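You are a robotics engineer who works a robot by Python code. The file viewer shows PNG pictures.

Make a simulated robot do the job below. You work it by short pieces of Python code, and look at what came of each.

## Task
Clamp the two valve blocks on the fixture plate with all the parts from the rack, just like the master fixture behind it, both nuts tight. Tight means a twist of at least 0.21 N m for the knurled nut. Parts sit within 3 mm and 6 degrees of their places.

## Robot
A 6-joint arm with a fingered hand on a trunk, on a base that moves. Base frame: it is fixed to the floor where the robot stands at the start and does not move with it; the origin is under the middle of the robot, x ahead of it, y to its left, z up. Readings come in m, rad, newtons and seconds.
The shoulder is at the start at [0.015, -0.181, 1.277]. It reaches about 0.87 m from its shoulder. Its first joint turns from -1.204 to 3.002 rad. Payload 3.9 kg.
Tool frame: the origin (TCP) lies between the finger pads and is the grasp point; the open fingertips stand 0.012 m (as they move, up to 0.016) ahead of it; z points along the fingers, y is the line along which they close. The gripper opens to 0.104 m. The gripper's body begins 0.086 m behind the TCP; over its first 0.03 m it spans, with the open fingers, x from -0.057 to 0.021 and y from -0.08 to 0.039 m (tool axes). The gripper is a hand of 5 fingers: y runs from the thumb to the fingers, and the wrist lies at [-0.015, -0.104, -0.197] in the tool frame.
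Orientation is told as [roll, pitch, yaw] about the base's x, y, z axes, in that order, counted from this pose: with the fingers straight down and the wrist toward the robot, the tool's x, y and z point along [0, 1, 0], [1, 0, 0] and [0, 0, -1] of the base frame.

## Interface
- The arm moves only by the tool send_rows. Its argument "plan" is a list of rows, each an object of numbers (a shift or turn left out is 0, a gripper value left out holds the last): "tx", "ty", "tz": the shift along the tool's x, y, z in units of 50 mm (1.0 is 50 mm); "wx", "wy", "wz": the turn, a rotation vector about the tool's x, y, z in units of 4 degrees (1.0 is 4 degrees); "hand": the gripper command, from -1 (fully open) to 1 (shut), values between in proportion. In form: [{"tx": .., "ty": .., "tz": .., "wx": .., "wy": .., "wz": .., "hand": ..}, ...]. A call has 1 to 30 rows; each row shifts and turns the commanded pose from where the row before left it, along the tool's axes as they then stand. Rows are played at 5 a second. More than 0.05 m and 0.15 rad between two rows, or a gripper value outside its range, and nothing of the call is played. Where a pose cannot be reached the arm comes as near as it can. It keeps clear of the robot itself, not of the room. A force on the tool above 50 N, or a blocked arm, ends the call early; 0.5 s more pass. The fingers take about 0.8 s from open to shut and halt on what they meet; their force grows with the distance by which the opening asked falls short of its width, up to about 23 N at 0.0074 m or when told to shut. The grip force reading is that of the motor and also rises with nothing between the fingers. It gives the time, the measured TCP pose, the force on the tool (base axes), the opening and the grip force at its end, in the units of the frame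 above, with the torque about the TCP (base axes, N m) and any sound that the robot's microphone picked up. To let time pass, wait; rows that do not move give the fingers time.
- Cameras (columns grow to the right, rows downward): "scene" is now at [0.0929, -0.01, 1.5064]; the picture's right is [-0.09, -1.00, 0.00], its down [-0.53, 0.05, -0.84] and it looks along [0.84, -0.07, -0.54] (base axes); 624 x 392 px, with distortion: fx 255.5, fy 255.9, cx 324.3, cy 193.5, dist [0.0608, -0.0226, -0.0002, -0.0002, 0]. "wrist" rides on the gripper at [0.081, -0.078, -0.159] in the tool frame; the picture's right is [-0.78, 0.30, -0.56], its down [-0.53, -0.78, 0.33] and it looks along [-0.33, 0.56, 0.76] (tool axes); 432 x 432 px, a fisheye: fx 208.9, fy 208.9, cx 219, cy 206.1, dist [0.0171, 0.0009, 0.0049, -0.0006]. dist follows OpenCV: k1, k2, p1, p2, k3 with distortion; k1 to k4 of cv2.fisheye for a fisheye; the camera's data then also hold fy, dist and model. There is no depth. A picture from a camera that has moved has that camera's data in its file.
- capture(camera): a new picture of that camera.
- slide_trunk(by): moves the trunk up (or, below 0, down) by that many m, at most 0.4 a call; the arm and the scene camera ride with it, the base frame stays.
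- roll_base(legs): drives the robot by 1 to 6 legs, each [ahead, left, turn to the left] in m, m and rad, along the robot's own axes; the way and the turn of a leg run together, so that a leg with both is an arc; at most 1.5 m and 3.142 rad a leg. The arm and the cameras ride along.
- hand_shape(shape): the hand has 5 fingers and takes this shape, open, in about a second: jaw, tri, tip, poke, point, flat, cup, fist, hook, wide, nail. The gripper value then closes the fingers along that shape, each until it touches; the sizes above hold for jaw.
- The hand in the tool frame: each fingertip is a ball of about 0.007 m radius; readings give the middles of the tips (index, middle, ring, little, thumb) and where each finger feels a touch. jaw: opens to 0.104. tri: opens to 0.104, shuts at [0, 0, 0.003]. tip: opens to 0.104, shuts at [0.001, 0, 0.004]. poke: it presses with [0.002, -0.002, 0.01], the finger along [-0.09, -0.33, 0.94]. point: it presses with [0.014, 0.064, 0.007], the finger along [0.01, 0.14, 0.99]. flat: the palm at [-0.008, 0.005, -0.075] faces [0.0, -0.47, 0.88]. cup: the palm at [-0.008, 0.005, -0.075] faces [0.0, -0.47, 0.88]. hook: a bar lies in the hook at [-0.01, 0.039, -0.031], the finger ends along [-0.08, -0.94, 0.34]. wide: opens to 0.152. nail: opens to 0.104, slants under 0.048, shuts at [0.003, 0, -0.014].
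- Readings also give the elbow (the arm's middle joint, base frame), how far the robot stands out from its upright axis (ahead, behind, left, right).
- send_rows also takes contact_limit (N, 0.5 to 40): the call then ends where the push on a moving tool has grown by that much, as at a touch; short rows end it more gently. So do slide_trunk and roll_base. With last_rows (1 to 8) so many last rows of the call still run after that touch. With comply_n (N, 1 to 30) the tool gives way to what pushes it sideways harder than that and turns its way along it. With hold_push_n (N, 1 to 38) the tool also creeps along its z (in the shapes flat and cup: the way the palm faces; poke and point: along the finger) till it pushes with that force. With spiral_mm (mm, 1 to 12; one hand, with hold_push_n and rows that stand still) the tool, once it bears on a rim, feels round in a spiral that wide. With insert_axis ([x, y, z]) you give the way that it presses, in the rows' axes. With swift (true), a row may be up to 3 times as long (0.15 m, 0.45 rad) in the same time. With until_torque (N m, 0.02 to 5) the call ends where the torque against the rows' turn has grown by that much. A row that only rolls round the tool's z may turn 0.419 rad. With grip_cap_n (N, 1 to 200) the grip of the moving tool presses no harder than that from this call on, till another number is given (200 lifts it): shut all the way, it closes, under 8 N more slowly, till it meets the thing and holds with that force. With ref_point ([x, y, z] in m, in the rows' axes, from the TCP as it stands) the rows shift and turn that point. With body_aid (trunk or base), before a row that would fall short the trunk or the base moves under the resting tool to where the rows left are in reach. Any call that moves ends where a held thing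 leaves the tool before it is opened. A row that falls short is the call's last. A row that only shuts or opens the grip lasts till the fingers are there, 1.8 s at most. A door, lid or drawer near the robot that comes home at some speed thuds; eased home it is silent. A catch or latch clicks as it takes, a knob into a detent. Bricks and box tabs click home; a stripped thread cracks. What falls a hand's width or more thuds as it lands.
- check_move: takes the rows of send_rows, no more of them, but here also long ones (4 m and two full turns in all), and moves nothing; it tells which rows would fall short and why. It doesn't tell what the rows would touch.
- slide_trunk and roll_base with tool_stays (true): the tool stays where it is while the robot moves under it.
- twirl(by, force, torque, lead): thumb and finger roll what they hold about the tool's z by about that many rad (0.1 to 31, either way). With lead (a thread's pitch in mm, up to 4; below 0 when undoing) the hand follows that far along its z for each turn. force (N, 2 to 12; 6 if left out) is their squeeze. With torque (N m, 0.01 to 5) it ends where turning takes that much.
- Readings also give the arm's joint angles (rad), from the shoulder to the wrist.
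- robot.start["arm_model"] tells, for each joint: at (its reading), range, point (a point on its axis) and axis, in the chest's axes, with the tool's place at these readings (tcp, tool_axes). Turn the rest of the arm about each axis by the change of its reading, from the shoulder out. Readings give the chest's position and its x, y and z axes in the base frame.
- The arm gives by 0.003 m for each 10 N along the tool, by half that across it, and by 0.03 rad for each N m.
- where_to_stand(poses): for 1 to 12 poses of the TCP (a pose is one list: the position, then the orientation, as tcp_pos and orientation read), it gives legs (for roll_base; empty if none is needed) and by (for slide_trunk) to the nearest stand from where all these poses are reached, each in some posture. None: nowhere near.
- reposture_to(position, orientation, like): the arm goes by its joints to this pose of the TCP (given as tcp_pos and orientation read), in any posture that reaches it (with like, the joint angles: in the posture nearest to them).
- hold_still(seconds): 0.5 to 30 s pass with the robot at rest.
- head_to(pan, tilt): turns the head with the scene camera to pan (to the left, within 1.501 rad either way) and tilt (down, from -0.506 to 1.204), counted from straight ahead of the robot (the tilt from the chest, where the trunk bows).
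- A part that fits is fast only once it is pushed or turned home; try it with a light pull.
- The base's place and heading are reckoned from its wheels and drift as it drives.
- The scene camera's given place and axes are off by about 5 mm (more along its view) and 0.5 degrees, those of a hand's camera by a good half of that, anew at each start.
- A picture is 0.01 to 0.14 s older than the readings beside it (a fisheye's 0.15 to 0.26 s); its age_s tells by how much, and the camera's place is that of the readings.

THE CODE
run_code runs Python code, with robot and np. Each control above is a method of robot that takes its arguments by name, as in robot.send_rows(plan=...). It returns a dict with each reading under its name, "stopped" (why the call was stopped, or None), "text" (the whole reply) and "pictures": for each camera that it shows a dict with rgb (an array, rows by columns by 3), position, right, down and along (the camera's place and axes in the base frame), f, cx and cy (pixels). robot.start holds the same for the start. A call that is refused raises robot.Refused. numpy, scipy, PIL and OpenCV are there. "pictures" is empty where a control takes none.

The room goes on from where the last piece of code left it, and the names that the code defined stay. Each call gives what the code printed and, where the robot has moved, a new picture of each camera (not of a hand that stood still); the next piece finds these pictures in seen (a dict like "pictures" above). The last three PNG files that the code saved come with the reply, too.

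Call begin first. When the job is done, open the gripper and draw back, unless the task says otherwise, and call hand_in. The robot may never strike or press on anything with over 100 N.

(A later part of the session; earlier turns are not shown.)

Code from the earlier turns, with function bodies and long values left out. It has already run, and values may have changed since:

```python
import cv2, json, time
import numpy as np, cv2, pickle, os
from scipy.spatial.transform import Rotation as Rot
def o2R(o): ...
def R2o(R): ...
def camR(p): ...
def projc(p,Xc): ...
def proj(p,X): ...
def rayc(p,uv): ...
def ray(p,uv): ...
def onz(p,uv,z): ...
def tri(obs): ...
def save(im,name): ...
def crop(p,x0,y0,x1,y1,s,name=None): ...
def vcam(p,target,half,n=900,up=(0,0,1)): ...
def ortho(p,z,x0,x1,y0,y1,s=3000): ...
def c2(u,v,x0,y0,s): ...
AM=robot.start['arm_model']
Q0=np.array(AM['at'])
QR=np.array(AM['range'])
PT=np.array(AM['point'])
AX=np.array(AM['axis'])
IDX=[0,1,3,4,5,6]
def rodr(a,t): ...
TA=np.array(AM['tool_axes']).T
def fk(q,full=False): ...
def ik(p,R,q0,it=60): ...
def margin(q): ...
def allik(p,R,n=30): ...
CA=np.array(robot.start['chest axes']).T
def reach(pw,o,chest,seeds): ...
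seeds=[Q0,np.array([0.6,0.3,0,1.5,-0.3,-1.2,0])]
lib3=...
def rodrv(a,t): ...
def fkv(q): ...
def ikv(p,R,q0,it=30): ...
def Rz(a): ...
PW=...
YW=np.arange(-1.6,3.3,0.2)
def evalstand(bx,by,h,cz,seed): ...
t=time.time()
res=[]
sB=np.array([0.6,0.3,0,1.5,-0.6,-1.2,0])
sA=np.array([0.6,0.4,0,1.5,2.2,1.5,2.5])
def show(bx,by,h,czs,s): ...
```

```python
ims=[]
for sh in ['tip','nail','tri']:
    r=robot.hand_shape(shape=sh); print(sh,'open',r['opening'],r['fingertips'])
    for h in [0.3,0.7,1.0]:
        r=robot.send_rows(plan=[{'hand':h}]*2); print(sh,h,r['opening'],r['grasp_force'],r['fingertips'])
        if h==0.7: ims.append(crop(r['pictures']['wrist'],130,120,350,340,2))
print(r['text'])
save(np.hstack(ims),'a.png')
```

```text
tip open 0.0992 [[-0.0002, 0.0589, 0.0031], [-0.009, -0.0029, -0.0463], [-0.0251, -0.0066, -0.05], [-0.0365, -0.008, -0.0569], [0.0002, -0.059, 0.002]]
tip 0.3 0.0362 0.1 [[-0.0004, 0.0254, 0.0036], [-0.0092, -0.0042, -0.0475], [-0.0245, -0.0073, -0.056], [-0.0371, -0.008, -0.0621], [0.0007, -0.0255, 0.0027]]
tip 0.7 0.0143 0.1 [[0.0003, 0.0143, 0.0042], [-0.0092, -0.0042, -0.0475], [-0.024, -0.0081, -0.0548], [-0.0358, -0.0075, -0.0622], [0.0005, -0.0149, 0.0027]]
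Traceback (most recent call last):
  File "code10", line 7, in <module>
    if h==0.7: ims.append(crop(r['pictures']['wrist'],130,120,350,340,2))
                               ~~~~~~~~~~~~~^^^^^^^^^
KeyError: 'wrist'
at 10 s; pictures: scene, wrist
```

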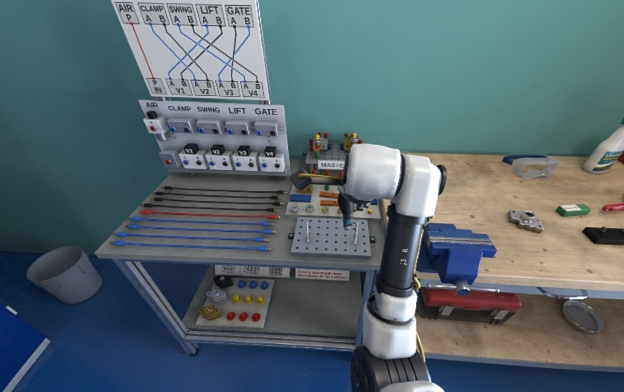

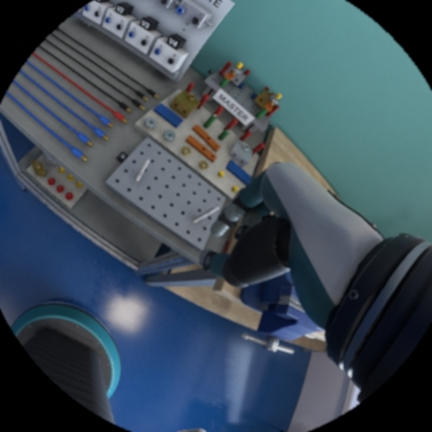

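```python
print(r['text'])
def cap(c='wrist'): return robot.capture(camera=c)['pictures'][c]
x=robot.capture(camera='wrist');print(x['text'],x.keys())
ims=[crop(x['pictures']['wrist'],170,140,330,300,4)]
r=robot.send_rows(plan=[{'hand':1}]*2); print(r['opening'],r['grasp_force'],r['fingertips'])
for sh in ['nail','tri']:
    r=robot.hand_shape(shape=sh); print(sh,'open',r['opening'],r['fingertips'])
    for h in [0.0,0.3,0.7,1.0]:
        r=robot.send_rows(plan=[{'hand':h}]*2); print(sh,h,r['opening'],r['grasp_force'],r['fingertips'])
        if h==0.7: ims.append(crop(cap(),170,140,330,300,4))
save(np.hstack(ims),'a.png')
r=robot.hand_shape(shape='tip');r=robot.send_rows(plan=[{'hand':0.7}]*2)
```

```text
clock: 9.9
tcp_pos: [0.901, -0.0475, 1.0969]
orientation: [-0.002, 0.0, 0.011]
wrist_force: [0.0, 0.4, -0.3]
mean force: [-0.01, -0.12, -0.18]
moment: [-0.03, 0.01, -0.02]
opening: 0.0143
grasp_force: 0.1
shape: tip
fingertips: [[0.0003, 0.0143, 0.0042], [-0.0092, -0.0042, -0.0475], [-0.024, -0.0081, -0.0548], [-0.0358, -0.0075, -0.0622], [0.0005, -0.0149, 0.0027]]
joint angles: [0.649, -0.262, 0.0, 2.044, 2.85, 2.012, 3.005]
elbow: [0.6238, -0.0923, 1.0356]
joints allow a turn about the tool's z of: [0.0, 0.0]
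trunk travel left (down, up): [-0.38, 0.077]
robot x, y, heading: [0.3945, -0.0007, 0.01]
stands out: [0.547, 0.307, 0.292, 0.289]
chest position: [0.3725, -0.0031, 1.2748]
chest axes: [[0.9998, 0.0081, -0.0183], [-0.0081, 1.0, 0.0013], [0.0183, -0.0011, 0.9998]]
head pan, tilt: [0.0, 0.651]
taken dict_keys(['stopped', 'text', 'taken', 'pictures'])
0.0001 22.2 [[0.0034, 0.0036, 0.0037], [-0.0085, -0.0029, -0.0505], [-0.0248, -0.0068, -0.0573], [-0.0363, -0.008, -0.0656], [-0.0012, -0.0063, 0.0034]]
nail open 0.096 [[0.0007, 0.052, 0.004], [-0.009, -0.0045, -0.0478], [-0.0248, -0.0068, -0.0573], [-0.036, -0.0072, -0.0637], [0.0, -0.0541, 0.0026]]
nail 0.0 0.0521 0.0 [[0.0009, 0.0335, -0.0111], [-0.0084, -0.0035, -0.0471], [-0.0248, -0.0071, -0.056], [-0.0364, -0.0081, -0.0624], [0.0009, -0.0334, -0.012]]
nail 0.3 0.0355 0.1 [[0.0021, 0.025, -0.0139], [-0.0084, -0.0035, -0.0471], [-0.0248, -0.0067, -0.0547], [-0.037, -0.0083, -0.061], [0.0023, -0.0257, -0.0155]]
nail 0.7 0.0158 0.1 [[0.0027, 0.0157, -0.0142], [-0.0084, -0.0035, -0.0471], [-0.0248, -0.0067, -0.0547], [-0.0353, -0.0086, -0.0625], [0.0017, -0.0153, -0.0146]]
nail 1.0 0.0002 23.0 [[0.0044, 0.0041, -0.0143], [-0.009, -0.0043, -0.0476], [-0.0255, -0.0068, -0.0557], [-0.0353, -0.0086, -0.0625], [0.0018, -0.0068, -0.0146]]
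tri open 0.0941 [[0.0075, 0.0581, 0.0032], [-0.0093, 0.0553, 0.0039], [-0.0255, -0.0068, -0.0557], [-0.0353, -0.0086, -0.0625], [0.0001, -0.0549, 0.0038]]
tri 0.0 0.0511 0.1 [[0.0082, 0.0325, 0.0042], [-0.0089, 0.0332, 0.0046], [-0.025, -0.0072, -0.0553], [-0.0353, -0.0086, -0.0625], [0.0004, -0.0322, 0.0032]]
tri 0.3 0.0377 0.1 [[0.0077, 0.0244, 0.0041], [-0.0086, 0.0243, 0.0042], [-0.025, -0.0072, -0.0553], [-0.037, -0.0075, -0.062], [0.001, -0.026, 0.0033]]
tri 0.7 0.0144 0.1 [[0.0094, 0.0137, 0.0043], [-0.0091, 0.0154, 0.0044], [-0.025, -0.0072, -0.0553], [-0.0372, -0.0086, -0.0607], [-0.0004, -0.0148, 0.0022]]
tri 1.0 0.0 23.1 [[0.0028, 0.006, 0.0043], [-0.0078, 0.003, 0.0034], [-0.0254, -0.0067, -0.06], [-0.0358, -0.0083, -0.0658], [-0.0003, -0.0015, 0.0024]]
at 29 s; pictures: scene, wrist, a.png
```

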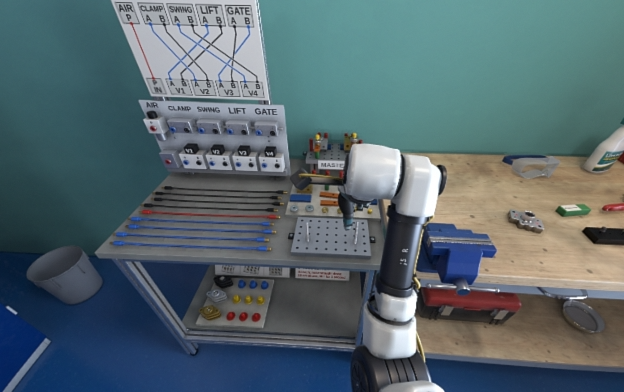

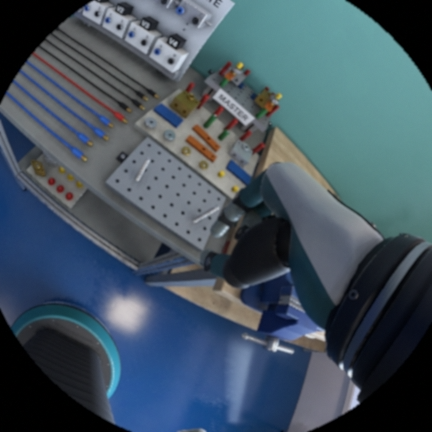

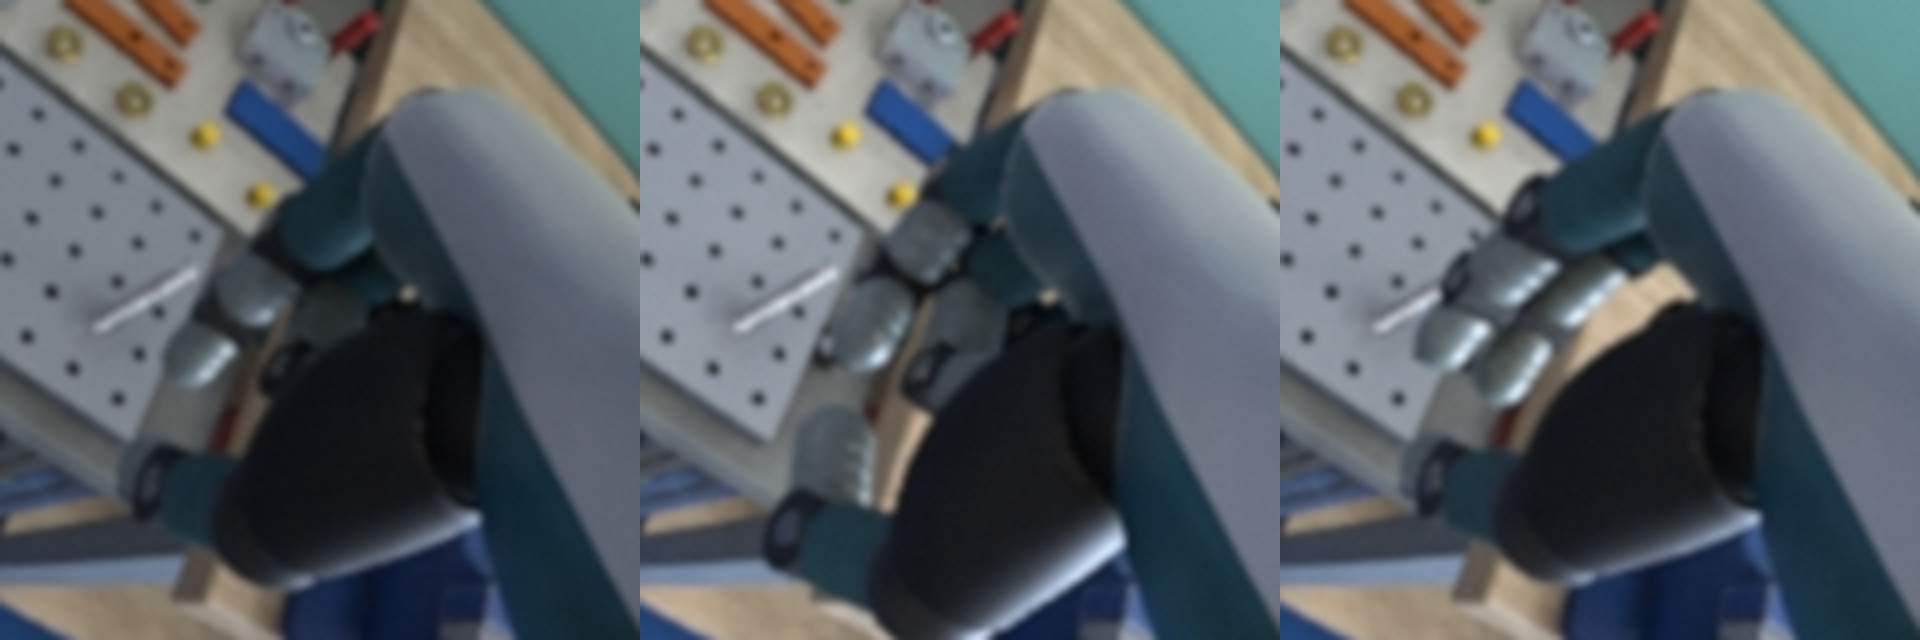

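```python
lib4=r'''
class St: pass
st=St(); st.r=None; st.log=[]
def upd(r):
    if 'tcp_pos' in r: st.r=r
    return r
def P(): return np.array(st.r['tcp_pos'])
def RR(): return o2R(st.r['orientation'])
def Q(): return np.array(st.r['joint angles'])
def chest(): return np.array(st.r['chest position']),np.array(st.r['chest axes']).T
def brief(r=None,tag=''):
    r=r or st.r
    print(tag,'t',r['clock'],'p',r['tcp_pos'],'o',r['orientation'],'F',r.get('mean force',r['wrist_force']),'M',r['moment'],'op',r['opening'],'g',r['grasp_force'],'STOP:'+str(r['stopped']) if r['stopped'] else '')
    known=('clock','tcp_pos','orientation','wrist_force','mean force','moment','opening','grasp_force','shape','fingertips','joint angles','elbow','joints allow','trunk travel','robot x','stands out','chest','head pan','at ')
    for l in r['text'].split('\n'):
        if l and not l.startswith(known): print('    >>',l)
def rows(plan,**k): return upd(robot.send_rows(plan=plan,**k))
def ikw(p,R,q0=None):
    c,A=chest(); q,e=ik(A.T@(np.array(p)-c),A.T@R,Q() if q0 is None else q0)
    return q,e
def mkrows(p0,Ra,p1,Rb,step=0.03,astep=0.1,n=None):
    rv=Rot.from_matrix(Ra.T@Rb).as_rotvec(); d=np.array(p1)-p0
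    n=n or max(1,int(np.ceil(max(np.linalg.norm(d)/step,np.linalg.norm(rv)/astep))))
    out=[];R=Ra.copy();dR=Rot.from_rotvec(rv/n).as_matrix();w=rv/n/np.radians(4)
    for i in range(n):
        t=R.T@d/n/0.05
        out.append(dict(tx=float(t[0]),ty=float(t[1]),tz=float(t[2]),wx=float(w[0]),wy=float(w[1]),wz=float(w[2])))
        R=R@dR
    return out
def pathcheck(p1,Rb,p0=None,Ra=None,q0=None,n=10):
    p0=P() if p0 is None else np.array(p0);Ra=RR() if Ra is None else Ra;q=Q() if q0 is None else q0
    rv=Rot.from_matrix(Ra.T@Rb).as_rotvec();mm=9;c,A=chest();ez=9
    for s in np.linspace(0,1,n+1)[1:]:
        q,e=ikw(p0+(np.array(p1)-p0)*s,Ra@Rot.from_rotvec(rv*s).as_matrix(),q)
        mm=min(mm,margin(q).min() if e<1e-3 else -9)
    el=A@fk(q,True)[2][2]+c
    return mm,q,el
def goto(p,o=None,step=0.03,astep=0.1,check=True,**k):
    Rb=RR() if o is None else (o if np.ndim(o)==2 else o2R(o))
    if check:
        mm,q,el=pathcheck(p,Rb)
        if mm<0.0: raise Exception('path margin %.2f q %s'%(mm,q))
    pl=mkrows(P(),RR(),p,Rb,step,astep)
    for i in range(0,len(pl),30):
        r=rows(pl[i:i+30],**k)
        if r['stopped']: print('STOPPED',r['stopped']);break
    return r
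def hv(w): return float(np.clip(1-2*w/0.104,-1,1))
def cap(c='wrist'): return robot.capture(camera=c)['pictures'][c]
'''
open('lib4.py','w').write(lib4); exec(lib4)
upd(robot.hold_still(seconds=0.5));brief()
for p,o in [([0.87,-0.25,1.1],[0,0,0.6]),([0.9,-0.25,1.12],[0,-0.4,0.3]),([0.9,-0.2,1.12],[0,-0.5,0.])]:
    q,e=ikw(p,o2R(o),sB);print(q,e,margin(q).min())
```

```text
t 29.2 p [0.901, -0.0475, 1.0969] o [-0.002, 0.0, 0.011] F [0.01, 0.22, -0.12] M [0.01, 0.03, -0.01] op 0.0153 g 0.0 
[ 0.6023  0.4815  0.      2.1376  0.9193 -1.9668 -0.0426] 3.083997648857876e-06 0.0403655482758325
[ 0.3712  0.5554  0.      2.3033  0.6617 -1.4646  0.196 ] 3.371285043379035e-07 0.20999162983210118
[ 0.418  -0.1832  0.      2.3278 -0.1416 -1.5737 -0.1222] 2.682211139434579e-07 0.18547273063177494
at 29 s; pictures: scene, wrist
```

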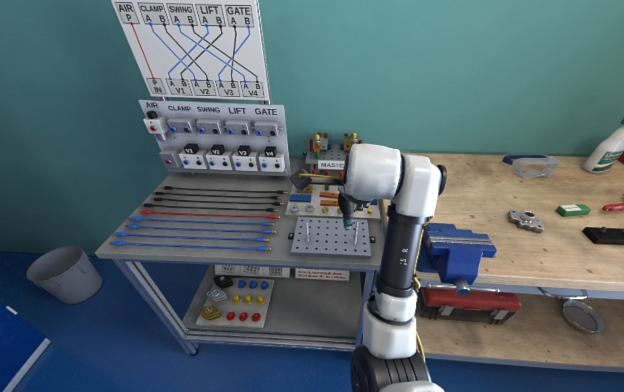

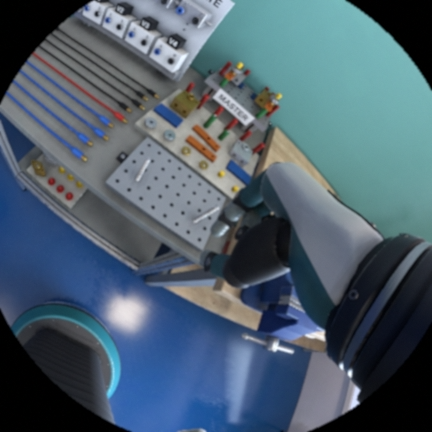

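```python
r=upd(robot.slide_trunk(by=0.07));brief();print(r['chest position'],r['chest axes'],r['trunk travel left (down, up)'])
p,o=[0.92,-0.22,1.2],[0,-0.5,0.2]
q,e=ikw(p,o2R(o),sB);print(q,e,margin(q).min())
c,A=chest()
for s in np.linspace(0,1,6): print(A@fk(Q()+(q-Q())*s)[0]+c)
try:
    r=upd(robot.reposture_to(position=p,orientation=o,like=[float(x) for x in q]));brief();print(Q())
except robot.Refused as e: print('refused',e)
```

```text
t 30.7 p [0.9006, -0.0485, 1.1682] o [-0.002, 0.0, 0.01] F [-0.6, 1.2, 0.7] M [-0.02, 0.0, -0.02] op 0.0153 g 0.0 
[0.3678, -0.0035, 1.3456] [[1.0, 0.0081, -0.0014], [-0.0081, 1.0, 0.0013], [0.0015, -0.0013, 1.0]] [-0.45, 0.007]
[ 0.4236  0.1985  0.      2.2737  0.3228 -1.527   0.0421] 8.454721589695459e-07 0.23957942658413245
[ 0.8988 -0.0474  1.1686]
[ 0.972  -0.2404  1.2697]
[ 0.9111 -0.2956  1.4529]
[ 0.877  -0.1642  1.516 ]
[ 0.9304 -0.0913  1.3772]
[ 0.92   -0.22    1.2001]
 t 41.3 p [0.9208, -0.2218, 1.1999] o [0.002, -0.499, 0.2] F [0.1, 0.1, 0.3] M [0.0, 0.04, 0.02] op 0.0153 g 0.1 
[ 0.431  0.187  0.     2.278  0.316 -1.543  0.037]
at 41 s; pictures: scene, wrist
```

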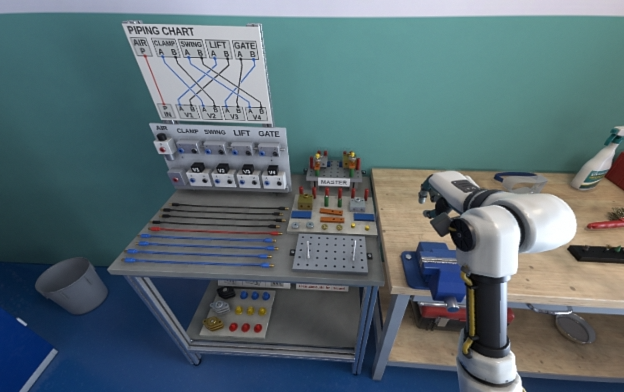

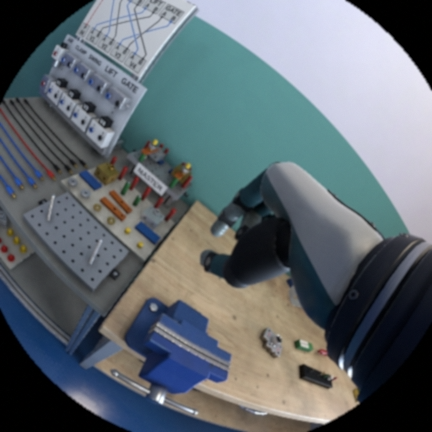

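```python
S2=seen['scene'];W2=seen['wrist']
crop(S2,260,130,520,392,4,'a.png')
print('table edge',onz(S2,np.array([[109,268],[385,281]]),0.835))
print('leg foot',onz(S2,np.array([[358,378],[194,364],[377,378]]),0.0))
print('vise',tri([(S2,[436,268]),(W2,[186,342])]))
print('vise handle',onz(S2,np.array([[420,305]]),0.9))
```

```text
table edge [[ 1.0225  0.7233  0.835 ]
 [ 0.9716 -0.195   0.835 ]]
leg foot [[ 0.9734 -0.1694  0.    ]
 [ 1.0349  0.6972  0.    ]
 [ 0.9748 -0.2668  0.    ]]
vise (array([ 0.9906, -0.3618,  0.8826]), [3.15, 4.05])
vise handle [[ 0.8561 -0.2589  0.9   ]]
at 41 s; pictures: a.png
```

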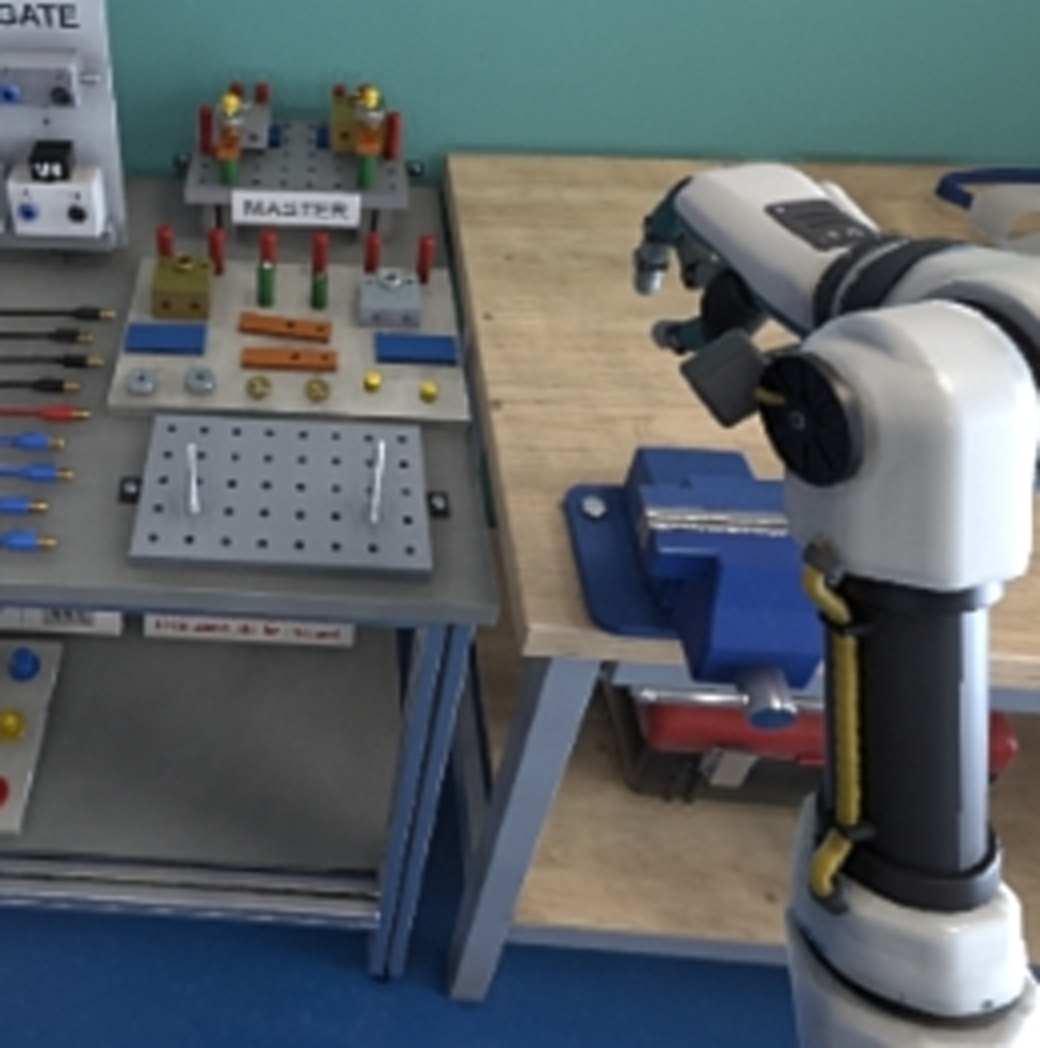

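```python
def drive_to(x,y,h,**k):
    bx,by,bh=st.r['robot x, y, heading']
    d=Rz(-bh)@np.array([x-bx,y-by,0]); dh=h-bh
    if abs(dh)<0.03: legs=[[float(d[0]),float(d[1]),float(dh)]]
    else:
        d=Rz(-h)@np.array([x-bx,y-by,0]); legs=[[0,0,float(dh)],[float(d[0]),float(d[1]),0]]
    r=upd(robot.roll_base(legs=legs,**k)); brief(); print(r['robot x, y, heading'],r['stands out']); return r
drive_to(0.62,0.15,0.25)
upd(robot.head_to(pan=-0.45,tilt=0.75));
```

```text
t 44.6 p [1.1753, 0.0602, 1.2014] o [0.001, -0.499, 0.449] F [0.1, 0.6, -1.0] M [-0.02, -0.04, 0.01] op 0.0153 g 0.1 
[0.6171, 0.1418, 0.255] [0.548, 0.321, 0.284, 0.318]
at 46 s; pictures: scene, wrist
```

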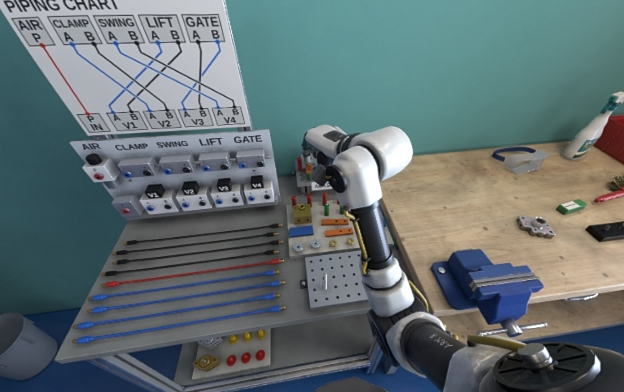

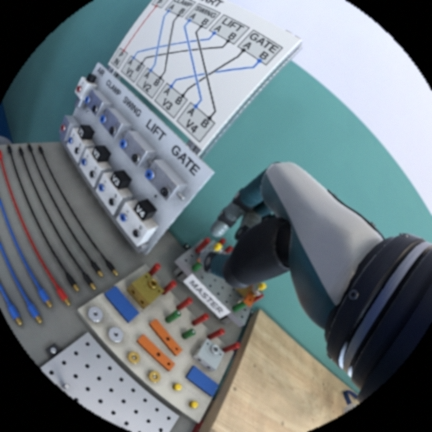

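```python
CAMT=np.array([0.081,-0.078,-0.159])
def viewinfo(p,o,target):
    R=o2R(o);cp=np.array(p)+R@CAMT
    Rc=R@RR().T@camR(seen['wrist'])
    return cp,projc(seen['wrist'],(np.array(target)-cp)@Rc),np.linalg.norm(np.array(target)-cp)
for p,o in [([1.3,-0.12,1.1],[0,-0.4,0]),([1.38,-0.12,1.1],[0,-0.4,-0.3]),([1.42,-0.2,1.09],[0,-0.5,-0.3]),([1.4,-0.28,1.06],[0,-0.6,-0.3]),([1.45,-0.22,1.1],[0,-0.6,-0.5]),([1.4,-0.08,1.1],[0,-0.6,-0.6]),([1.38,-0.16,1.1],[0,-0.3,-0.8])]:
    print(p,o,pathcheck(p,o2R(o)),viewinfo(p,o,[1.5,-0.04,0.97]))
```

```text
[1.3, -0.12, 1.1] [0, -0.4, 0] (np.float64(0.28036233078874373), array([ 0.4183,  0.5153,  0.    ,  1.696 ,  0.2297, -1.0964,  0.3164]), array([ 0.852 , -0.1496,  1.0941])) (array([ 1.1662, -0.039 ,  1.2161]), array([149.3008, 183.1923]), np.float64(0.4146677791844697))
[1.38, -0.12, 1.1] [0, -0.4, -0.3] (np.float64(0.31002152551816886), array([ 0.7342,  0.2936,  0.    ,  1.2052, -0.224 , -1.0011,  0.4924]), array([ 0.9222, -0.0618,  1.1301])) (array([ 1.2762, -0.0031,  1.2161]), array([110.0669, 207.5832]), np.float64(0.33469870407133734))
[1.42, -0.2, 1.09] [0, -0.5, -0.3] (np.float64(0.31627503962009884), array([ 0.8216,  0.4105,  0.    ,  0.8951, -0.1653, -0.6731,  0.4824]), array([ 0.9392, -0.0949,  1.1604])) (array([ 1.3057, -0.0799,  1.1921]), array([ 47.8513, 211.1214]), np.float64(0.29779265212227307))
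[1.4, -0.28, 1.06] [0, -0.6, -0.3] (np.float64(0.3022236813207324), array([ 0.6911,  0.5442,  0.    ,  0.8598, -0.0831, -0.4306,  0.5221]), array([ 0.9114, -0.1427,  1.146 ])) (array([ 1.2767, -0.1571,  1.1472]), array([ -0.5294, 164.8304]), np.float64(0.3081813117767913))
[1.45, -0.22, 1.1] [0, -0.6, -0.5] (np.float64(0.3224298532627632), array([ 1.0102,  0.3726,  0.    ,  0.4432, -0.8098, -0.4745,  1.0912]), array([ 0.9696, -0.075 ,  1.2066])) (array([ 1.3536, -0.075 ,  1.1872]), array([  1.8862, 255.6883]), np.float64(0.26427844691702357))
[1.4, -0.08, 1.1] [0, -0.6, -0.6] (np.float64(0.3147642829191031), array([ 0.8046,  0.1166,  0.    ,  0.903 , -0.94  , -0.9008,  1.0986]), array([ 0.9301, -0.0005,  1.1389])) (array([1.3185, 0.0739, 1.1872]), array([104.1413, 245.3624]), np.float64(0.3050925882881316))
[1.38, -0.16, 1.1] [0, -0.3, -0.8] (np.float64(0.31170032292351335), array([ 0.955 ,  0.239 ,  0.    ,  0.8084, -0.6097, -1.1779,  0.9647]), array([ 0.9616, -0.0335,  1.1839])) (array([ 1.3535, -0.0164,  1.2288]), array([ 48.5082, 220.5356]), np.float64(0.29838720523210716))
at 46 s; pictures: none, as the robot has not moved
```

```python
V={}
def snap(name,n=1):
    upd(robot.hold_still(seconds=0.5))
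    ps=[cap() for i in range(n)];p=dict(ps[-1])
    if n>1: p['rgb']=np.clip(np.mean([x['rgb'].astype(float) for x in ps],0)+.5,0,255).astype(np.uint8)
    p['tcp']=P();p['R']=RR();p['q']=Q();p['tips']=np.array(st.r['fingertips']);V[name]=p;return p
goto([1.2,-0.1,1.15],[0,-0.4,0.1]);
goto([1.3,-0.14,1.09],[0,-0.4,0]);brief();snap('m1',3)
goto([1.38,-0.12,1.1],[0,-0.4,-0.3]);brief();snap('m2',3)
save(vcam(V['m1'],[1.5,-0.04,0.97],0.16,n=(1200,900))['rgb'],'a.png')
save(vcam(V['m2'],[1.5,-0.04,0.97],0.16,n=(1200,900))['rgb'],'b.png')
```

```text
t 49.2 p [1.3028, -0.141, 1.0896] o [0.002, -0.401, 0.0] F [-0.1, -0.4, -0.5] M [0.01, 0.0, -0.01] op 0.0153 g 0.0 
 t 51.1 p [1.3793, -0.1196, 1.0995] o [-0.003, -0.395, -0.302] F [-0.1, -0.8, -0.6] M [0.02, 0.0, 0.02] op 0.0153 g 0.1
at 52 s; pictures: scene, wrist, a.png, b.png
```

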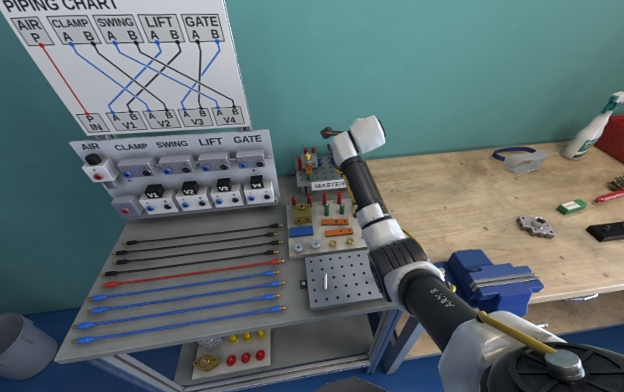

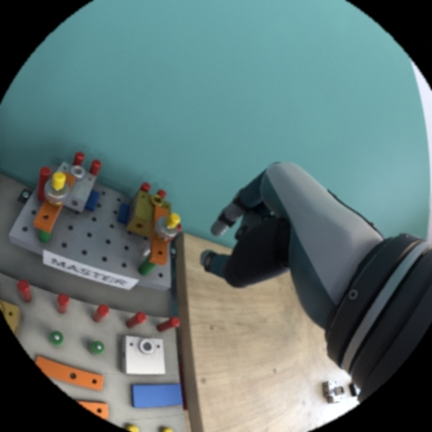

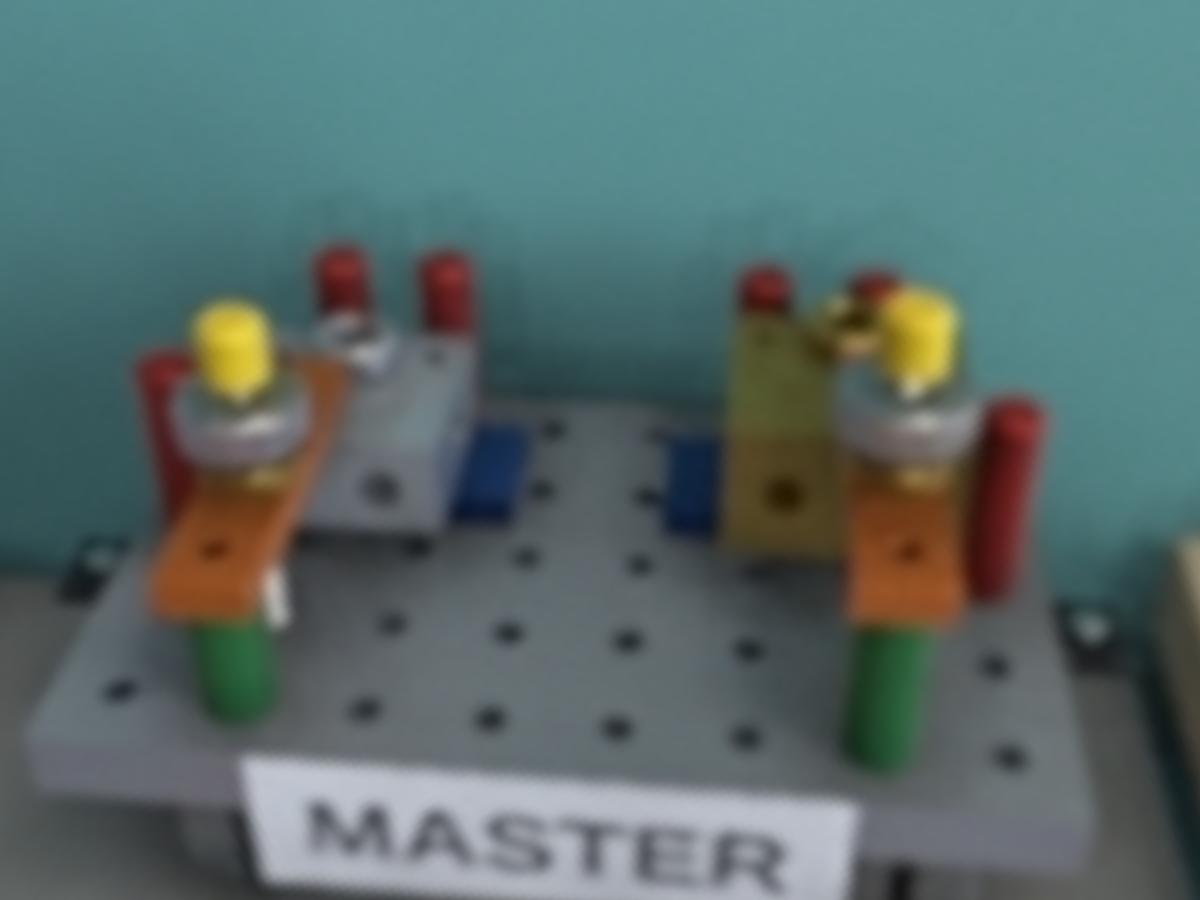

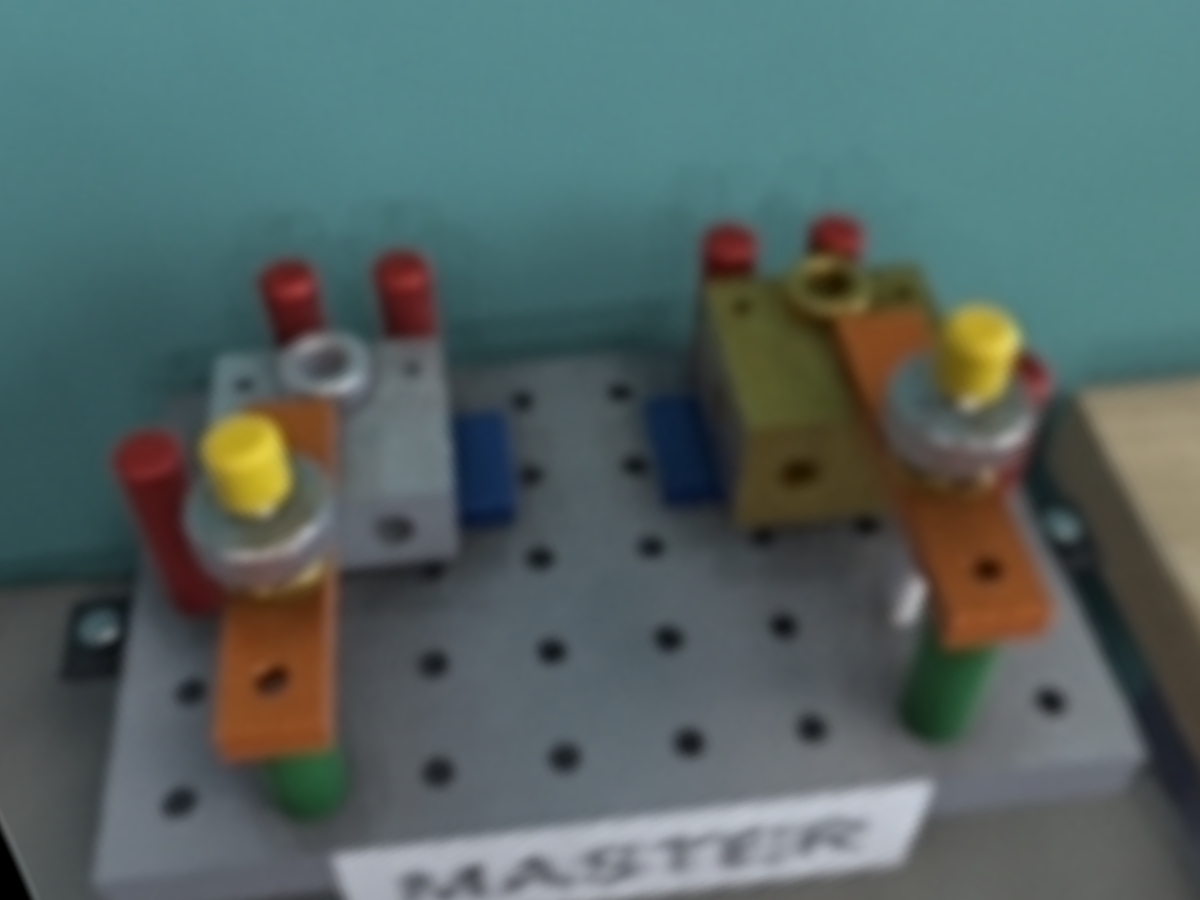

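```python
q1=vcam(V['m1'],[1.5,-0.04,0.97],0.16,n=(1200,900));q2=vcam(V['m2'],[1.5,-0.04,0.97],0.16,n=(1200,900))
for n,a,b in [('h00',(120,691),(179,801)),('h02',(365,709),(438,771)),('h03',(490,719),(564,757)),('h05',(745,738),(812,728)),('h07',(1009,758),(1050,701)),('h43',(552,430),(521,401)),('capL',(232,322),(243,438)),('capR',(920,310),(981,326)),('pin41',(341,262),(289,277)),('pin42',(447,268),(402,267)),('pin45',(767,283),(730,241)),('pin20',(165,370),(149,454)),('strapholeL',(213,549),(272,679)),('strapholeR',(908,550),(987,570)),('bench',(1185,543),(1078,393))]:
    print(n,tri([(q1,a),(q2,b)]))
```

```text
h00 (array([1.4306, 0.0727, 0.9422]), [1.16, 1.24])
h02 (array([1.4279, 0.0118, 0.9425]), [1.28, 1.3])
h03 (array([ 1.4266, -0.0185,  0.9424]), [1.28, 1.27])
h05 (array([ 1.4235, -0.0794,  0.9433]), [2.56, 2.45])
h07 (array([ 1.421 , -0.1402,  0.9431]), [2.2, 2.04])
h43 (array([ 1.5478, -0.0232,  0.9431]), [2.32, 2.3])
capL (array([1.4609, 0.0405, 1.0297]), [1.12, 1.25])
capR (array([ 1.4542, -0.1116,  1.0426]), [3.71, 3.87])
pin41 (array([1.5548, 0.0376, 0.9947]), [2.36, 2.49])
pin42 (array([1.555 , 0.0068, 0.9938]), [2.57, 2.67])
pin45 (array([ 1.5479, -0.0848,  0.9961]), [3.01, 3.03])
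pin20 (array([1.4926, 0.0705, 0.9958]), [2.96, 3.24])
strapholeL (array([1.4288, 0.0421, 0.9897]), [1.34, 1.45])
strapholeR (array([ 1.4219, -0.11  ,  1.0026]), [1.32, 1.31])
bench (array([ 1.5661, -0.2268,  0.8947]), [2.45, 2.22])
at 52 s; pictures: none, as the robot has not moved
```

```python
lib5=r'''
BOX={'table':([0.96,-0.21,0],[1.62,0.75,0.85]),'work':([0.99,-0.21,0],[1.42,0.16,0.955]),'master':([1.40,-0.18,0],[1.62,0.11,1.047]),
'panel':([1.28,0.135,0],[1.62,0.75,1.6]),'wall':([1.585,-3,0],[3,3,3]),'bench':([0.88,-2,0],[1.62,-0.22,0.9]),'vise':([0.82,-0.47,0],[1.12,-0.27,1.0])}
HS=np.array([[0,0.014,0.002,0.012],[0,-0.014,0.002,0.012],[0,0.03,-0.025,0.018],[0,-0.03,-0.025,0.018],[-0.025,0,-0.05,0.025],[-0.015,0.02,-0.065,0.045],[-0.005,-0.04,-0.07,0.03],[-0.015,-0.02,-0.105,0.05],[-0.015,-0.06,-0.15,0.055],[-0.015,-0.104,-0.197,0.075],[0.081,-0.078,-0.159,0.03],[0.05,-0.07,-0.16,0.02]])
def clearance(p,R,q=None,skip=()):
    pts=np.array(p)+HS[:,:3]@R.T;rad=HS[:,3]
    if q is not None:
        c,A=chest();J=fk(q,True)[2]@A.T+c
        ex=np.array([J[2]+(J[4]-J[2])*s for s in np.linspace(0,1,5)]+[J[5]])
        pts=np.vstack([pts,ex]);rad=np.r_[rad,[0.075,0.06,0.055,0.055,0.07,0.07]]
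    best=(9,'')
    for k,(lo,hi) in BOX.items():
        if k in skip: continue
        d=np.linalg.norm(np.maximum(0,np.maximum(np.array(lo)-pts,pts-np.array(hi))),axis=1)-rad
        if d.min()<best[0]:best=(float(d.min()),k)
    return best
RCT=np.array([[-0.78,0.30,-0.56],[-0.53,-0.78,0.33],[-0.33,0.56,0.76]]).T
_u,_s,_v=np.linalg.svd(RCT);RCT=_u@_v
def pathclear(p1,Rb,p0=None,Ra=None,q0=None,n=12,skip=()):
    p0=P() if p0 is None else np.array(p0);Ra=RR() if Ra is None else Ra;q=Q() if q0 is None else q0
    rv=Rot.from_matrix(Ra.T@Rb).as_rotvec();mm=9;cl=(9,'')
    for s in np.linspace(0,1,n+1)[1:]:
        p=p0+(np.array(p1)-p0)*s;R=Ra@Rot.from_rotvec(rv*s).as_matrix()
        q,e=ikw(p,R,q);mm=min(mm,margin(q).min() if e<1e-3 else -9);cl=min(cl,clearance(p,R,q,skip))
    return mm,cl,q
def planview(cp,target,n=3000,seed=0,mincl=0.02):
    """tool pose with the camera at cp and the target in the free part of the picture"""
    rng=np.random.default_rng(seed);cp=np.array(cp);a=np.array(target)-cp;a/=np.linalg.norm(a)
    W=seen['wrist'];uv=np.c_[rng.uniform(85,200,n),rng.uniform(85,300,n)]
    uv=uv[(np.linalg.norm(uv-[219,206],axis=1)<150)&((uv[:,0]<135)|(uv[:,1]<130))]
    dt=rayc(W,uv)@RCT.T;Rs=[]
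    for d in dt:
        ax=np.cross(d,a);R=Rot.from_rotvec(ax/np.linalg.norm(ax)*np.arccos(np.clip(d@a,-1,1)))
        Rs.append((Rot.from_rotvec(a*rng.uniform(-np.pi,np.pi))*R).as_matrix())
    Rs=np.array(Rs);ps=cp-Rs@CAMT;c,A=chest()
    q,mg,_=ikv((ps-c)@A,A.T@Rs,Q());out=[]
    for i in np.where((mg>0.1)&(q[:,5]<-0.25)&(q[:,3]>0.3))[0]:
        cl=clearance(ps[i],Rs[i],q[i])
        if cl[0]>mincl: out.append((np.linalg.norm(q[i]-Q())+np.linalg.norm(uv[i]-[219,206])/100,ps[i],Rs[i],uv[i],cl))
    out.sort(key=lambda x:x[0]);return out
def safego(p,R,mincl=0.015,skip=(),**k):
    R=R if np.ndim(R)==2 else o2R(R)
    mm,cl,q=pathclear(p,R,skip=skip)
    if mm>0.03 and cl[0]>mincl: return goto(p,R,**k)
    rv=Rot.from_matrix(RR().T@R).as_rotvec();Rm=RR()@Rot.from_rotvec(rv/2).as_matrix()
    for d in [[0,0,0.04],[-0.04,0,0.06],[-0.08,0,0.1],[0,-0.06,0.08],[0.05,0,0.03],[0.06,-0.05,0.05]]:
        pm=(P()+p)/2+d;m1,c1,q=pathclear(pm,Rm,skip=skip);m2,c2,q=pathclear(p,R,pm,Rm,q,skip=skip)
        if min(m1,m2)>0.03 and min(c1,c2)[0]>mincl:
            goto(pm,Rm,**k);return goto(p,R,**k)
    raise Exception('no safe path %s %s'%(mm,cl))
def view(name,cp,target,n=3):
    out=planview(cp,target)
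    if not out: print(name,'no pose');return None
    for o in out[:8]:
        try: r=safego(o[1],o[2])
        except Exception as e:
            if 'no safe' in str(e): continue
            raise
        brief(tag=name); return snap(name,n)
    print(name,'no path')
'''
open('lib5.py','w').write(lib5); exec(lib5)
for cp,t in [([1.38,-0.035,1.2],[1.49,-0.035,0.97]),([1.36,-0.22,1.1],[1.49,-0.08,0.97]),([1.3,-0.03,1.06],[1.49,-0.03,0.97]),([1.36,0.06,1.12],[1.49,0.0,0.97]),([1.38,-0.035,1.1],[1.49,-0.035,0.97])]:
    o=planview(cp,t);print(cp,len(o),[(x[1],R2o(x[2]),x[3],x[4]) for x in o[:1]])
```

```text
[1.38, -0.035, 1.2] 137 [(array([ 1.3429, -0.0468,  1.0092]), array([ 0.2525,  0.4438, -1.1525]), array([121.0739, 149.2372]), (0.022952841846010416, 'master'))]
[1.36, -0.22, 1.1] 8 [(array([ 1.3588, -0.0318,  1.0498]), array([-2.4861,  1.4168,  1.7521]), array([121.7955, 116.1891]), (0.023559319696427702, 'work'))]
[1.3, -0.03, 1.06] 30 [(array([ 1.4605, -0.1376,  1.0841]), array([-1.1474, -0.2038,  0.5836]), array([119.8681, 104.5892]), (0.021490529671237112, 'master'))]
[1.36, 0.06, 1.12] 0 []
[1.38, -0.035, 1.1] 0 []
at 52 s; pictures: none, as the robot has not moved
```

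```python
view('m3',[1.39,-0.035,1.23],[1.49,-0.035,0.97])
view('m4',[1.36,-0.12,1.17],[1.49,-0.06,0.97])
view('m5',[1.3,-0.03,1.08],[1.49,-0.03,0.97])
for k,f in zip(['m3','m4','m5'],'abc'):
    if k in V: save(vcam(V[k],[1.49,-0.035,0.975],0.15,n=(1200,900))['rgb'],f+'.png')
```

```text
m3 t 55.3 p [1.338, -0.0412, 1.0459] o [0.215, 0.565, -0.981] F [-0.7, -0.2, 0.3] M [0.0, -0.01, 0.0] op 0.0153 g 0.1 
m4 t 58.1 p [1.3597, 0.0116, 1.0241] o [0.871, 1.086, -1.021] F [0.2, 0.3, 0.0] M [0.0, -0.02, 0.02] op 0.0153 g 0.1 
m5 t 66.2 p [1.4577, -0.1422, 1.0846] o [-1.087, -0.1, 0.556] F [-0.1, -0.6, -0.2] M [0.01, 0.0, 0.01] op 0.0153 g 0.1
at 67 s; pictures: scene, wrist, a.png, b.png, c.png
```

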